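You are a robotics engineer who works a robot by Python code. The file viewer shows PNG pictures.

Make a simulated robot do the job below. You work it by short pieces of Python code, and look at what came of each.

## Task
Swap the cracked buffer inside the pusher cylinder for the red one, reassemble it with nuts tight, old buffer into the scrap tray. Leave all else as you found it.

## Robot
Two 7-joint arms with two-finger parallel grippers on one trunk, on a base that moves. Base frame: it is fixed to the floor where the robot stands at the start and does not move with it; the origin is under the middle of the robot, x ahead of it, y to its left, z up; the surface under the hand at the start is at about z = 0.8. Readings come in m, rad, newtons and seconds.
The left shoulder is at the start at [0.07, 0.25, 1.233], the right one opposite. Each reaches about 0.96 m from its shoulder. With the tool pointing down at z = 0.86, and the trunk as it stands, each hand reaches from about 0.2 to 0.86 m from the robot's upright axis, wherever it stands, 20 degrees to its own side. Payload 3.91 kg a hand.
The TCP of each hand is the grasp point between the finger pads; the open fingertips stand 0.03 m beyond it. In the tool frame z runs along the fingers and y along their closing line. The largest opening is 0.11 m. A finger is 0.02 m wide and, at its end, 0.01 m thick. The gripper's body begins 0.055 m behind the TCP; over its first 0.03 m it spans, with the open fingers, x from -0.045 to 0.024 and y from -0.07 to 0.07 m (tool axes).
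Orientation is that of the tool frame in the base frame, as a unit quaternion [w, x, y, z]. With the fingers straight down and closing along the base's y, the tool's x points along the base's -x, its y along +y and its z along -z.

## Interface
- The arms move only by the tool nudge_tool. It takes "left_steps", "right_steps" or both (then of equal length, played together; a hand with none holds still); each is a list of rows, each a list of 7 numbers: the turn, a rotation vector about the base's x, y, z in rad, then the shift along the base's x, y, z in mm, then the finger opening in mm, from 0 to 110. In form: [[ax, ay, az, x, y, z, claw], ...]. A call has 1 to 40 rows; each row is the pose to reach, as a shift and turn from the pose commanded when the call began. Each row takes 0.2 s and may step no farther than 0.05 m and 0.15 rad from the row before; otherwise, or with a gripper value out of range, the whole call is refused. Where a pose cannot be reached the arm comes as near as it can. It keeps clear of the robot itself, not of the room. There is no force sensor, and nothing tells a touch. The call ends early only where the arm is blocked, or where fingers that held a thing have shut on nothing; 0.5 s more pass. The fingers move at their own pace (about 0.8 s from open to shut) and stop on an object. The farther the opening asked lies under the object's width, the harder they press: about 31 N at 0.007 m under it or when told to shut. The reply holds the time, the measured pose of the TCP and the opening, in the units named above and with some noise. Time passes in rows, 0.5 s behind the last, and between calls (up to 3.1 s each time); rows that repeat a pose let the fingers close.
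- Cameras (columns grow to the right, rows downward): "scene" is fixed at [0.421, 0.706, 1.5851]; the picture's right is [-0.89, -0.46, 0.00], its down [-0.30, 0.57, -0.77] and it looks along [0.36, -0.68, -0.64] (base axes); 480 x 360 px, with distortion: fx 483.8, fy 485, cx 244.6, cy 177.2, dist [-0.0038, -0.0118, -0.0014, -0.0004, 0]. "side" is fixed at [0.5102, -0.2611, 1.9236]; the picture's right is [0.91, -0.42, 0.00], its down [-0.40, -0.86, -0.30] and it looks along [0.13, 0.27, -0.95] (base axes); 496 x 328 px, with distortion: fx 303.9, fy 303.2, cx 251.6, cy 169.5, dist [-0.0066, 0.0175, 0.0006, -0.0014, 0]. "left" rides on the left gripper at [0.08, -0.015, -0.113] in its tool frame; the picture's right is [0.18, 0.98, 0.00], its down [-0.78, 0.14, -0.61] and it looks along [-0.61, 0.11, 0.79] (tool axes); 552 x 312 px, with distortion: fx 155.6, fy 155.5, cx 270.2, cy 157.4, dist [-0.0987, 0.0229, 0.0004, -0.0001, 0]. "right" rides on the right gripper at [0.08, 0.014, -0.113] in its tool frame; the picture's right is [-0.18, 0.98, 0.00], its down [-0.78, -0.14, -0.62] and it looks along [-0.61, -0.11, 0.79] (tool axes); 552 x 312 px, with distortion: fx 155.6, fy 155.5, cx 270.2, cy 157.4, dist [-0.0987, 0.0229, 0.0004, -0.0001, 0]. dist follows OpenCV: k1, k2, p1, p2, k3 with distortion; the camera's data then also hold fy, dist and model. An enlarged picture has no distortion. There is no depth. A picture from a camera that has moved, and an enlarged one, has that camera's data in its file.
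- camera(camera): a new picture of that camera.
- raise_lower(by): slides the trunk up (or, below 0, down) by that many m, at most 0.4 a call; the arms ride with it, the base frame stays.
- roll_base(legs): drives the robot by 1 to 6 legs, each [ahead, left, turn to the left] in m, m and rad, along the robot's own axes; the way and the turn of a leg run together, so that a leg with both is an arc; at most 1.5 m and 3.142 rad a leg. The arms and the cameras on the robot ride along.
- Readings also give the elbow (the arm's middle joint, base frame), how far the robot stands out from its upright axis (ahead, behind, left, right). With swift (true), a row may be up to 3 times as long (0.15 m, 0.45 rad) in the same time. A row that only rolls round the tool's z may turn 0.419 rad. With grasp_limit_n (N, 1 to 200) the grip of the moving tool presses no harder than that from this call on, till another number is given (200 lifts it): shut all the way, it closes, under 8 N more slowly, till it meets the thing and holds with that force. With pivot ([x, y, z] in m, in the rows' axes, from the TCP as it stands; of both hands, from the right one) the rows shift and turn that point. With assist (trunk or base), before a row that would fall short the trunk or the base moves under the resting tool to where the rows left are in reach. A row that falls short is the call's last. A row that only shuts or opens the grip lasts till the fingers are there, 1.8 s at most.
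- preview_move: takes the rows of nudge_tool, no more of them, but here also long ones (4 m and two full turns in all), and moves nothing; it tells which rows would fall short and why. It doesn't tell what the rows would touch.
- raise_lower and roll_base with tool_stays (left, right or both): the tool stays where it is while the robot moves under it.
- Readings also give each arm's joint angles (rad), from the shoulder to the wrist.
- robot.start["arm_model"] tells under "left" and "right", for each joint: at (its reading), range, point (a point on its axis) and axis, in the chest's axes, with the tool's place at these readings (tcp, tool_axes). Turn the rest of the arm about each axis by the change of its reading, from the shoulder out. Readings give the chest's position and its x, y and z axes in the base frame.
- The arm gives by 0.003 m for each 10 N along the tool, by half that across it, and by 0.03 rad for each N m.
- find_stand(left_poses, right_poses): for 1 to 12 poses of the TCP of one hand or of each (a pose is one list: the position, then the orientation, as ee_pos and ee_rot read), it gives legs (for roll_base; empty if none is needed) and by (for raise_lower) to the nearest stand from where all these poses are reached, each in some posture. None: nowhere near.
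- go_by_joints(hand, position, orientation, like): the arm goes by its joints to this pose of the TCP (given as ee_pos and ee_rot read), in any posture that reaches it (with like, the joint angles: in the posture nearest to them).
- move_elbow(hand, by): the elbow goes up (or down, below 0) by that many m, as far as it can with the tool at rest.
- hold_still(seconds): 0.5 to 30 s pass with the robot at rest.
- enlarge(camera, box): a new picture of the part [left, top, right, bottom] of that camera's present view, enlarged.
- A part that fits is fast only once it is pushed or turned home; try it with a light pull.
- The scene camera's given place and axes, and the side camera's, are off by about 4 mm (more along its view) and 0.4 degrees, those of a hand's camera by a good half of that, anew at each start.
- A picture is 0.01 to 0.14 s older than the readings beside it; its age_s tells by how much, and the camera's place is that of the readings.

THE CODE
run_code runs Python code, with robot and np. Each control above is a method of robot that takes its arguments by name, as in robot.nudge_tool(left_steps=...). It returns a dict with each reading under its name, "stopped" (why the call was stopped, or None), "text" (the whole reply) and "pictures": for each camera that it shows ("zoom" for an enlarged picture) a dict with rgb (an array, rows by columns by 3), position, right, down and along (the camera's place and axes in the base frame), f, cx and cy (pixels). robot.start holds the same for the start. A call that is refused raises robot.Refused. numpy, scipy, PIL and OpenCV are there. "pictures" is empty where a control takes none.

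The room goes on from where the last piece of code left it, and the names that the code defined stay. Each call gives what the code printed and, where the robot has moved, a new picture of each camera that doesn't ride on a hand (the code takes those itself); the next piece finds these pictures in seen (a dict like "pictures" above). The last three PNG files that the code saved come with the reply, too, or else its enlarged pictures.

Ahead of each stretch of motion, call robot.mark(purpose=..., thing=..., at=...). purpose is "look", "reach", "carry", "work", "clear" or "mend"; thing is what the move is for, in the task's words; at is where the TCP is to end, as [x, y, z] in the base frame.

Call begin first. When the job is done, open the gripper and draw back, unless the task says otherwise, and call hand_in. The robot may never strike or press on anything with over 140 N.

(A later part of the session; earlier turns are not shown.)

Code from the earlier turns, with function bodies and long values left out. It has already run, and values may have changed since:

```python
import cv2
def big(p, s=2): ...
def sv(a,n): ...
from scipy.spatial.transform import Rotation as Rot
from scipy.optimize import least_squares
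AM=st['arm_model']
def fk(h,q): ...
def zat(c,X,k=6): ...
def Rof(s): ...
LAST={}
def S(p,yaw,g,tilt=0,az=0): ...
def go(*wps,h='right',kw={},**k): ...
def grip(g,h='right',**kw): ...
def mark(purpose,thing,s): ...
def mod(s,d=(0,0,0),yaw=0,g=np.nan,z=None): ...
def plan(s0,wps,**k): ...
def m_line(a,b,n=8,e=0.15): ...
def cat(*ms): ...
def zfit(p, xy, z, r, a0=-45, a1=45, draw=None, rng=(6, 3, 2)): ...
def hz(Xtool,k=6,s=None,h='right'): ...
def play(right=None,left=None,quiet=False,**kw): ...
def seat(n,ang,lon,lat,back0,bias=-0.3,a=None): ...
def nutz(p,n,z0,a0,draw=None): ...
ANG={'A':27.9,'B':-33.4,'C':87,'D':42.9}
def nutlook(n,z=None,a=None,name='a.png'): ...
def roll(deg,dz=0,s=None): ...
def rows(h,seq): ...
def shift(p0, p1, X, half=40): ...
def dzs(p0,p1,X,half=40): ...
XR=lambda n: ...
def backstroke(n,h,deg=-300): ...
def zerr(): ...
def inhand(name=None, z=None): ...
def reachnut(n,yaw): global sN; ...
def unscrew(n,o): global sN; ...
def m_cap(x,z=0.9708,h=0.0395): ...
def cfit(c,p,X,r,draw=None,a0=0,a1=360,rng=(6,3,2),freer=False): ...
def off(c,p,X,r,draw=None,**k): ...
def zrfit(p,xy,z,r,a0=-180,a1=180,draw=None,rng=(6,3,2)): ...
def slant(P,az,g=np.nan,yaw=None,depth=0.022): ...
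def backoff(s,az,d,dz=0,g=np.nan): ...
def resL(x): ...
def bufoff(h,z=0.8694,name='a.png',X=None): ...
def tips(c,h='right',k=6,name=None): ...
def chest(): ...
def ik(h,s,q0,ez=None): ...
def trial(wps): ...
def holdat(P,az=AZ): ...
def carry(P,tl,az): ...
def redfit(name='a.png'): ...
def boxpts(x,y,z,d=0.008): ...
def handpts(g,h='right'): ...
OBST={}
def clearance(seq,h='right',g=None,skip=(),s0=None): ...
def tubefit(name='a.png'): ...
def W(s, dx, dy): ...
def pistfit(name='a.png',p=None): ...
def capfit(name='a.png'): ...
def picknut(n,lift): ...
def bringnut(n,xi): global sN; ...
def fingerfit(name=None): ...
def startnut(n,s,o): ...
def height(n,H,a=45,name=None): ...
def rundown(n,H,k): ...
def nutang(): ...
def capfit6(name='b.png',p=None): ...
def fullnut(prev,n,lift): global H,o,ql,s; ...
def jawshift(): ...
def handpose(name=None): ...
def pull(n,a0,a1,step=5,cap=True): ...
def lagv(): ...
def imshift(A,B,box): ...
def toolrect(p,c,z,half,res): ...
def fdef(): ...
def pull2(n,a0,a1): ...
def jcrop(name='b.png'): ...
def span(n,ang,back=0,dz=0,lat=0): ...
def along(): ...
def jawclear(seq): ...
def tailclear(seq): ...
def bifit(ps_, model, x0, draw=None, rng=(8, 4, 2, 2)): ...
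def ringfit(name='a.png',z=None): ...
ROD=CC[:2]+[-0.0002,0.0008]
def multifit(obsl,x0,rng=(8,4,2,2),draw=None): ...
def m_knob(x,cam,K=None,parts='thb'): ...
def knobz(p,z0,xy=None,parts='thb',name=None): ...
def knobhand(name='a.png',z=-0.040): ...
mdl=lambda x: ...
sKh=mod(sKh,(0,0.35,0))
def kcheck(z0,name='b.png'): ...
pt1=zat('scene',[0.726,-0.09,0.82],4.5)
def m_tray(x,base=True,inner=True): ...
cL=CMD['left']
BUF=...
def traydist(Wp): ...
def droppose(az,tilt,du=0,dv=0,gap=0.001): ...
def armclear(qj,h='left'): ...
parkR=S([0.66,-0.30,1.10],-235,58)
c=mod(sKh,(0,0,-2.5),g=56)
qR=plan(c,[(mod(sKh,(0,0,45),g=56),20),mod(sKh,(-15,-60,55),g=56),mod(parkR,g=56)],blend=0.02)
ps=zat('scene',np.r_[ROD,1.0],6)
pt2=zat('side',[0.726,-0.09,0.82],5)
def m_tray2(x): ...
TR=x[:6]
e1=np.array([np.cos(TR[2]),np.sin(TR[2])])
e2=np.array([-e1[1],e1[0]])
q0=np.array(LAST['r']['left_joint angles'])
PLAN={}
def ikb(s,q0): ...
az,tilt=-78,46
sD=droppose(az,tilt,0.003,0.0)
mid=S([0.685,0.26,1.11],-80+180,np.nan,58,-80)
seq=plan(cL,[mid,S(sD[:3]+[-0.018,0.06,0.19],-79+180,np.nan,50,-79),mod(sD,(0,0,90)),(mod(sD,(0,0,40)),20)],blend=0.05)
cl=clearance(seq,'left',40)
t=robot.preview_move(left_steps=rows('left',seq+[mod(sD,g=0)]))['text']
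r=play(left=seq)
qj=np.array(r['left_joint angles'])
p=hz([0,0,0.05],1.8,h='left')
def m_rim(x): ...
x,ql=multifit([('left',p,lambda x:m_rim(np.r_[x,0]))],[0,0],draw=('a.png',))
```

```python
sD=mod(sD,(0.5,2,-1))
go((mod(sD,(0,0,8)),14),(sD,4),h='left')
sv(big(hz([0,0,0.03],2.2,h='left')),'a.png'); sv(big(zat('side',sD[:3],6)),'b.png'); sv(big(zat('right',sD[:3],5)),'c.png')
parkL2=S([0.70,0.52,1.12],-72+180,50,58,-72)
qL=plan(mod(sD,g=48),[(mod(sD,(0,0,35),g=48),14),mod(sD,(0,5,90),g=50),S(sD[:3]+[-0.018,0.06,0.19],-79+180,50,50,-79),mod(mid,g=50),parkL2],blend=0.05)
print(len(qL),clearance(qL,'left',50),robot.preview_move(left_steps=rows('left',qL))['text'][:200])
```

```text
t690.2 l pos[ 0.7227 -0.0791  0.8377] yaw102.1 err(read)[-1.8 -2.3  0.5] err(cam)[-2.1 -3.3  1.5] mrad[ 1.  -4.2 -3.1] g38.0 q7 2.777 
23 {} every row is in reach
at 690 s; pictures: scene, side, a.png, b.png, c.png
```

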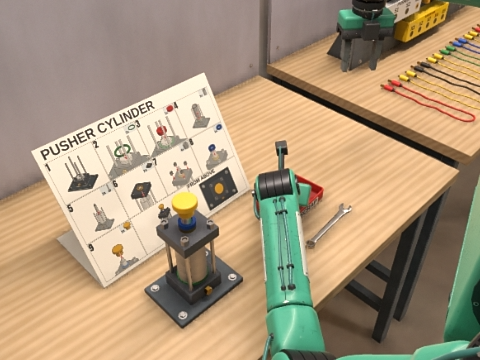

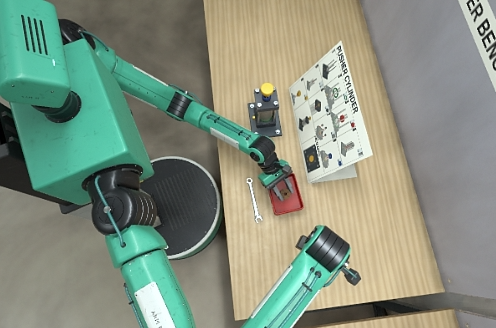

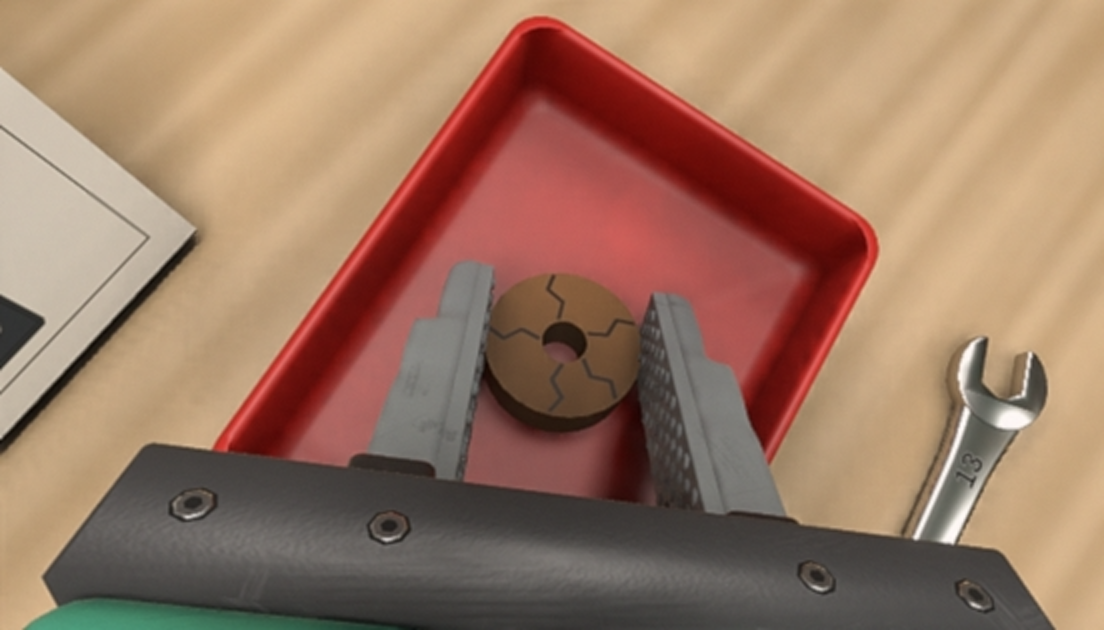

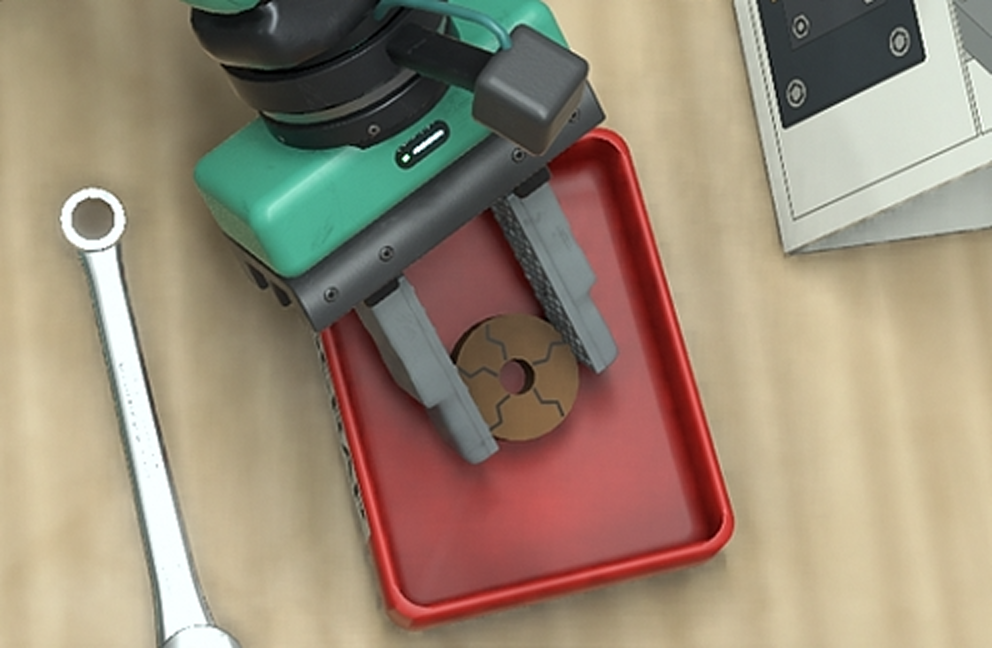

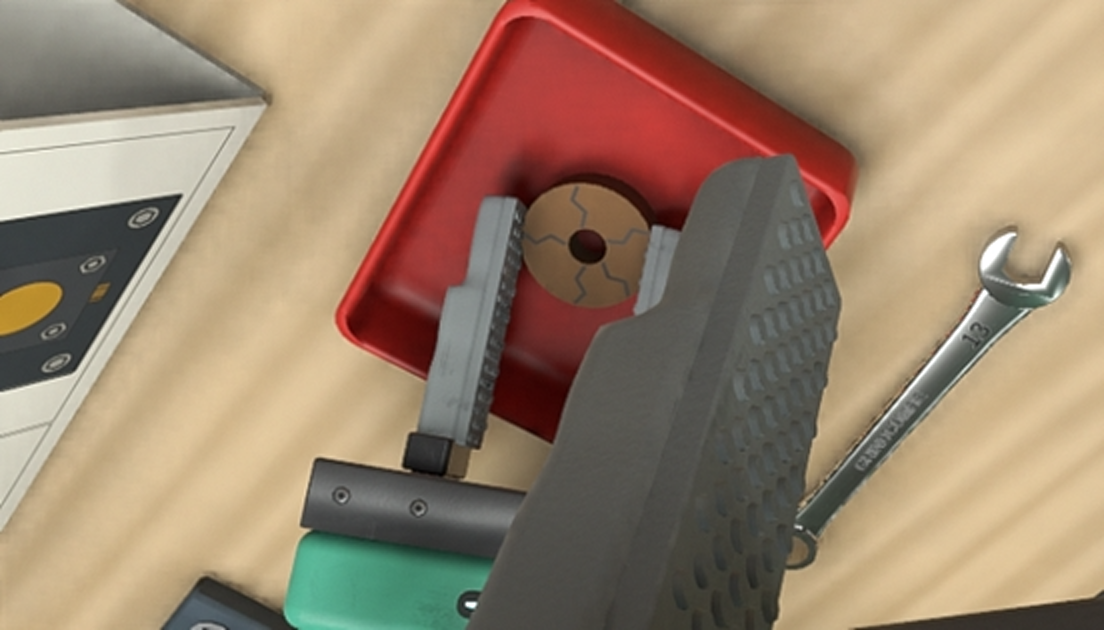

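```python
parkL2=S(sD[:3]+[-0.035,0.085,0.26],-80+180,54,52,-80)
qL=plan(mod(sD,g=48),[(mod(sD,(0,0,35),g=48),14),mod(sD,(0,5,90),g=50),parkL2],blend=0.05)
t=robot.preview_move(left_steps=rows('left',qL))['text']; cl=clearance(qL,'left',54); print(len(qL),cl,t[:200]); assert 'every row' in t and not cl
mark('clear','old buffer',parkL2)
grip(48,h='left')
play(left=qL)
sv(big(zat('side',[0.70,-0.07,0.81],4)),'a.png')
ps=zat('scene',np.r_[ROD,0.92],2.4); sv(big(ps),'b.png')
sv(big(zat('side',np.r_[ROD,0.92],4)),'c.png')
knobz(zat('scene',np.r_[ROD,1.0],6),1.0045); capfit6(None)
for n in 'ABD': height(n,-0.1,ANG[n])
```

```text
11 {} every row is in reach
t690.8 l pos[ 0.7245 -0.0791  0.8374] yaw102.1 err(read)[-0.3 -3.6  1.5] err(cam)[-0.3 -3.2  1.2] mrad[ 1.9 -2.2 -2.2] g48.3 q7 2.777 
t693.6 l pos[0.6876 0.0047 1.0981] yaw100.3 err(read)[-2.  -4.1  1.5] err(cam)[-2.2 -4.4  1.8] mrad[ 4.4  7.6 -6.9] g54.0 q7 3.016 
knob: side -0.06 foot z 1004.92 q 0.99
cap: side 0.62 up 0.10 mm; tilt about u 0.18 v -0.13, turn 0.33 deg 0.7
  height -0.22 ang -66.3 side 0.01 q 1.0 expected -0.1
  height -0.09 ang -118.5 side 0.03 q 1.0 expected -0.1
  height -0.09 ang -60.5 side 0.0 q 0.94 expected -0.1
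at 694 s; pictures: scene, side, a.png, b.png, c.png
```

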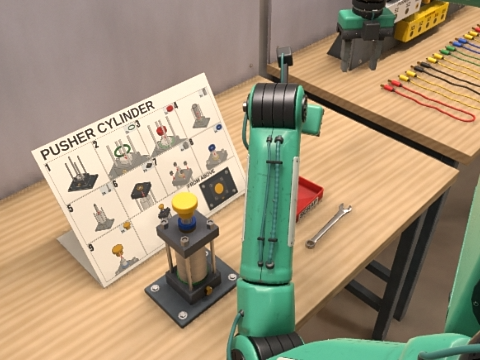

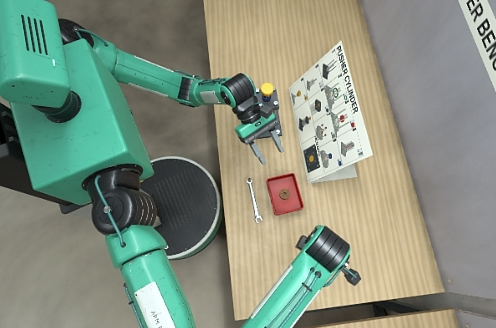

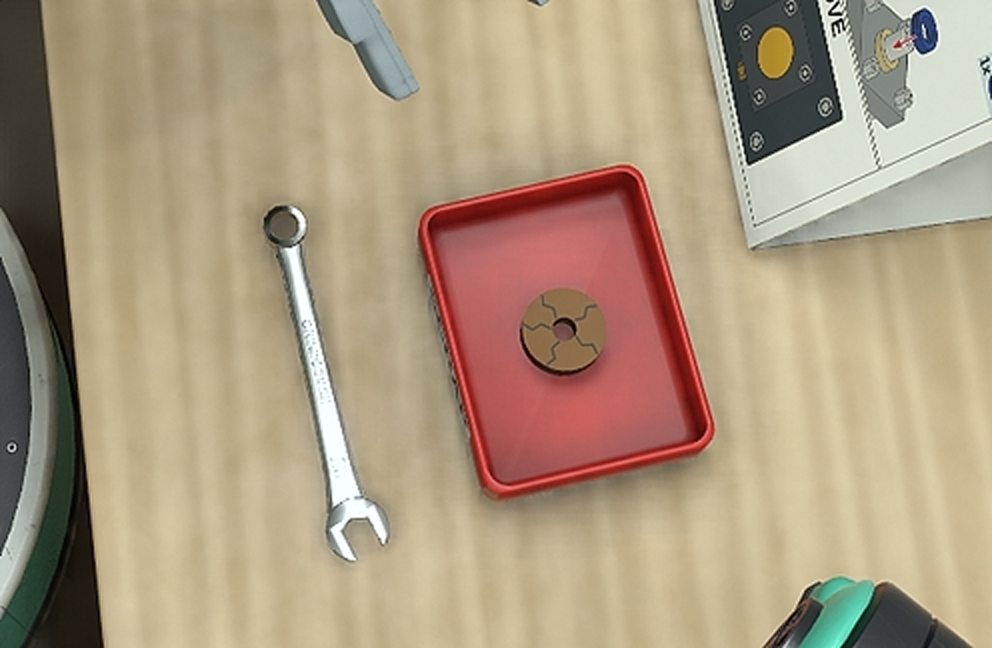

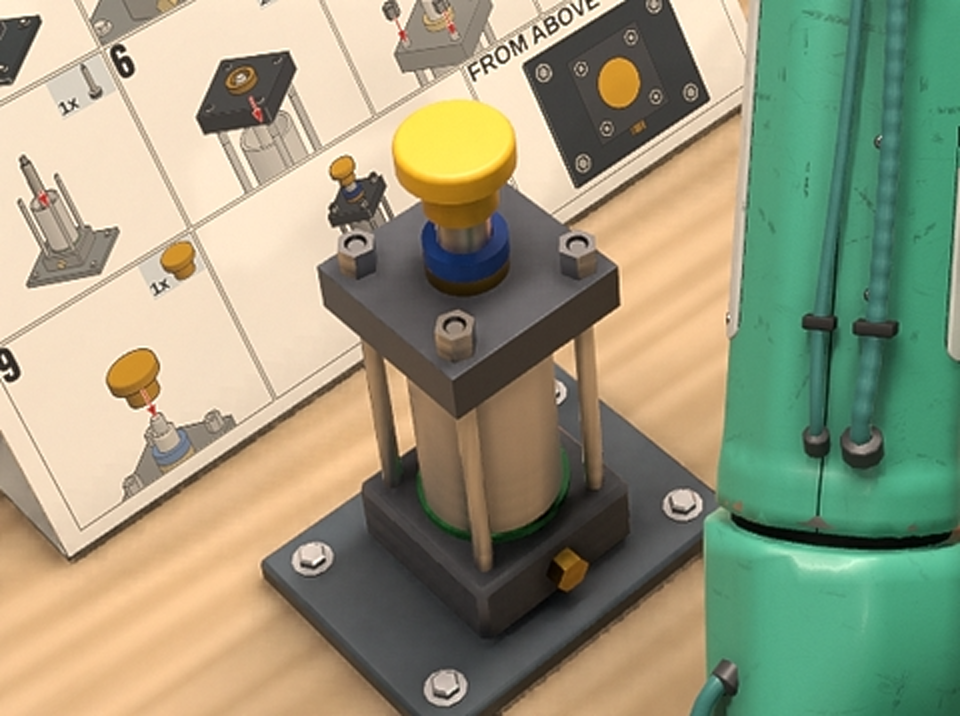

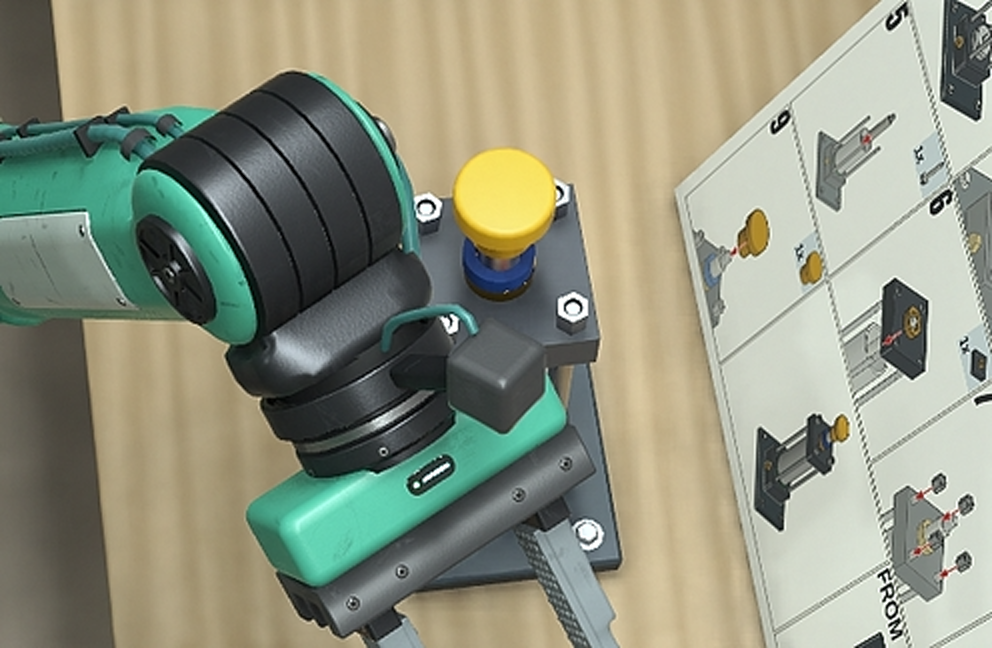

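```python
for c,nm in (('scene','a.png'),('side','b.png')):
    a_=robot.start['pictures'][c]['rgb']; b_=robot.camera(camera=c)['pictures'][c]['rgb']
    sv(cv2.resize(np.hstack([a_,b_]),None,fx=1.5,fy=1.5,interpolation=cv2.INTER_CUBIC),nm)
print(LAST['r']['left_gripper_width'],LAST['r']['right_gripper_width'],armclear(np.array(LAST['r']['left_joint angles'])))
```

```text
0.054 0.0561 (166, 144, array([0.56, 0.38, 0.94]), array([0.66, 0.15, 1.22]))
at 694 s; pictures: a.png, b.png
```

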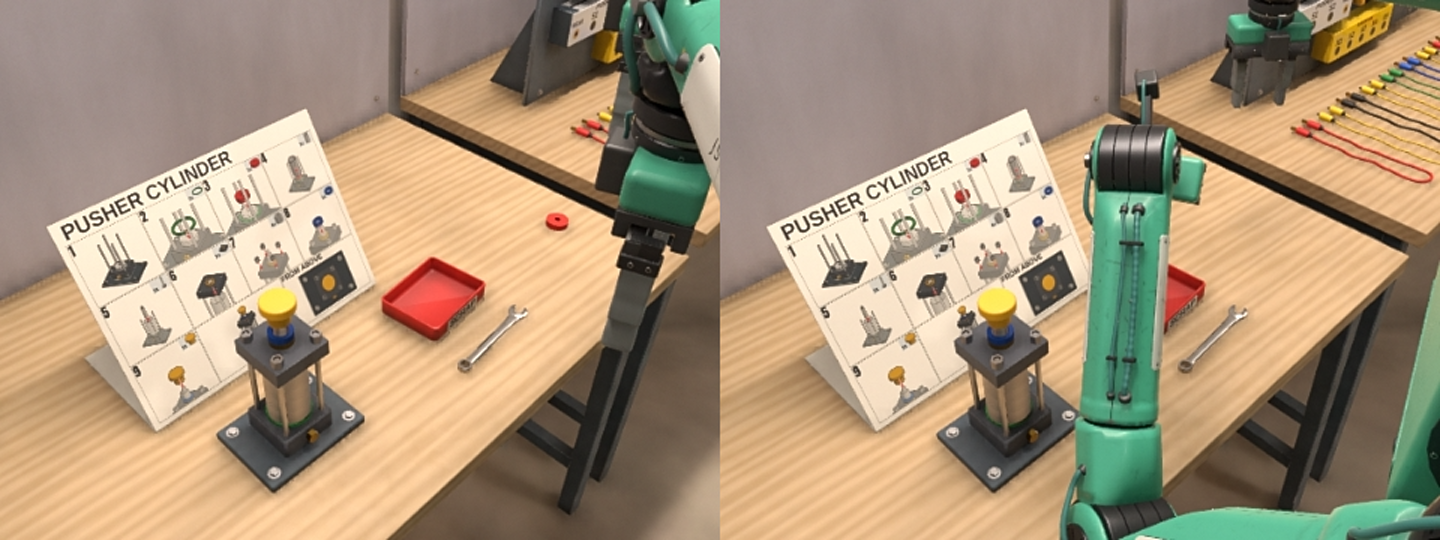

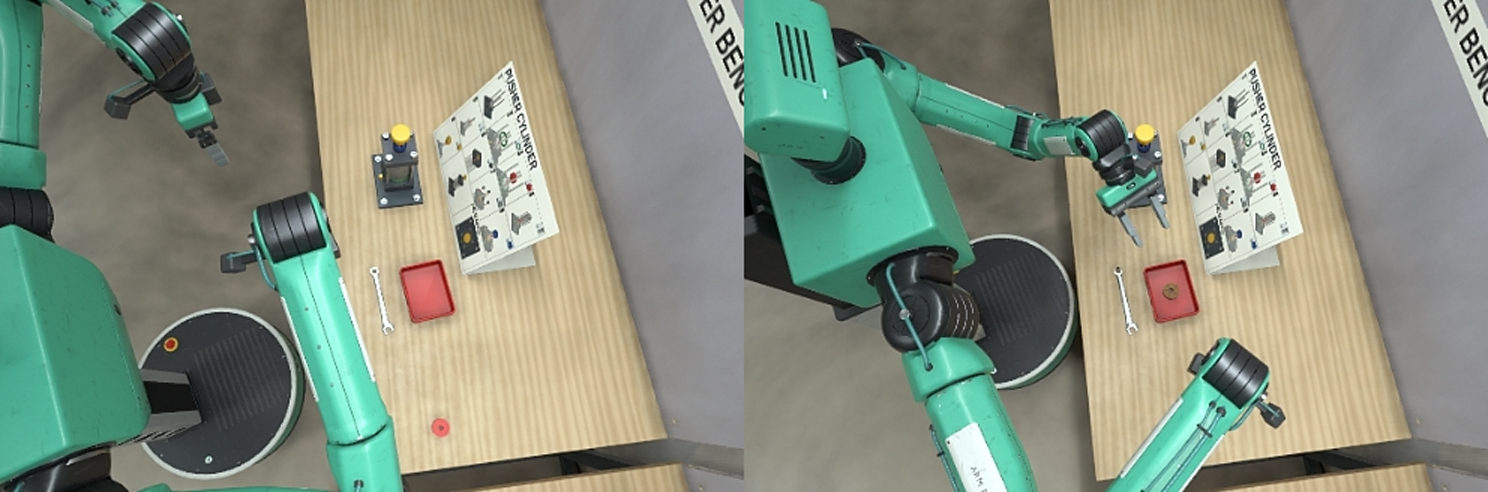

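Request:
hand_in()

```text
Handed in.
```

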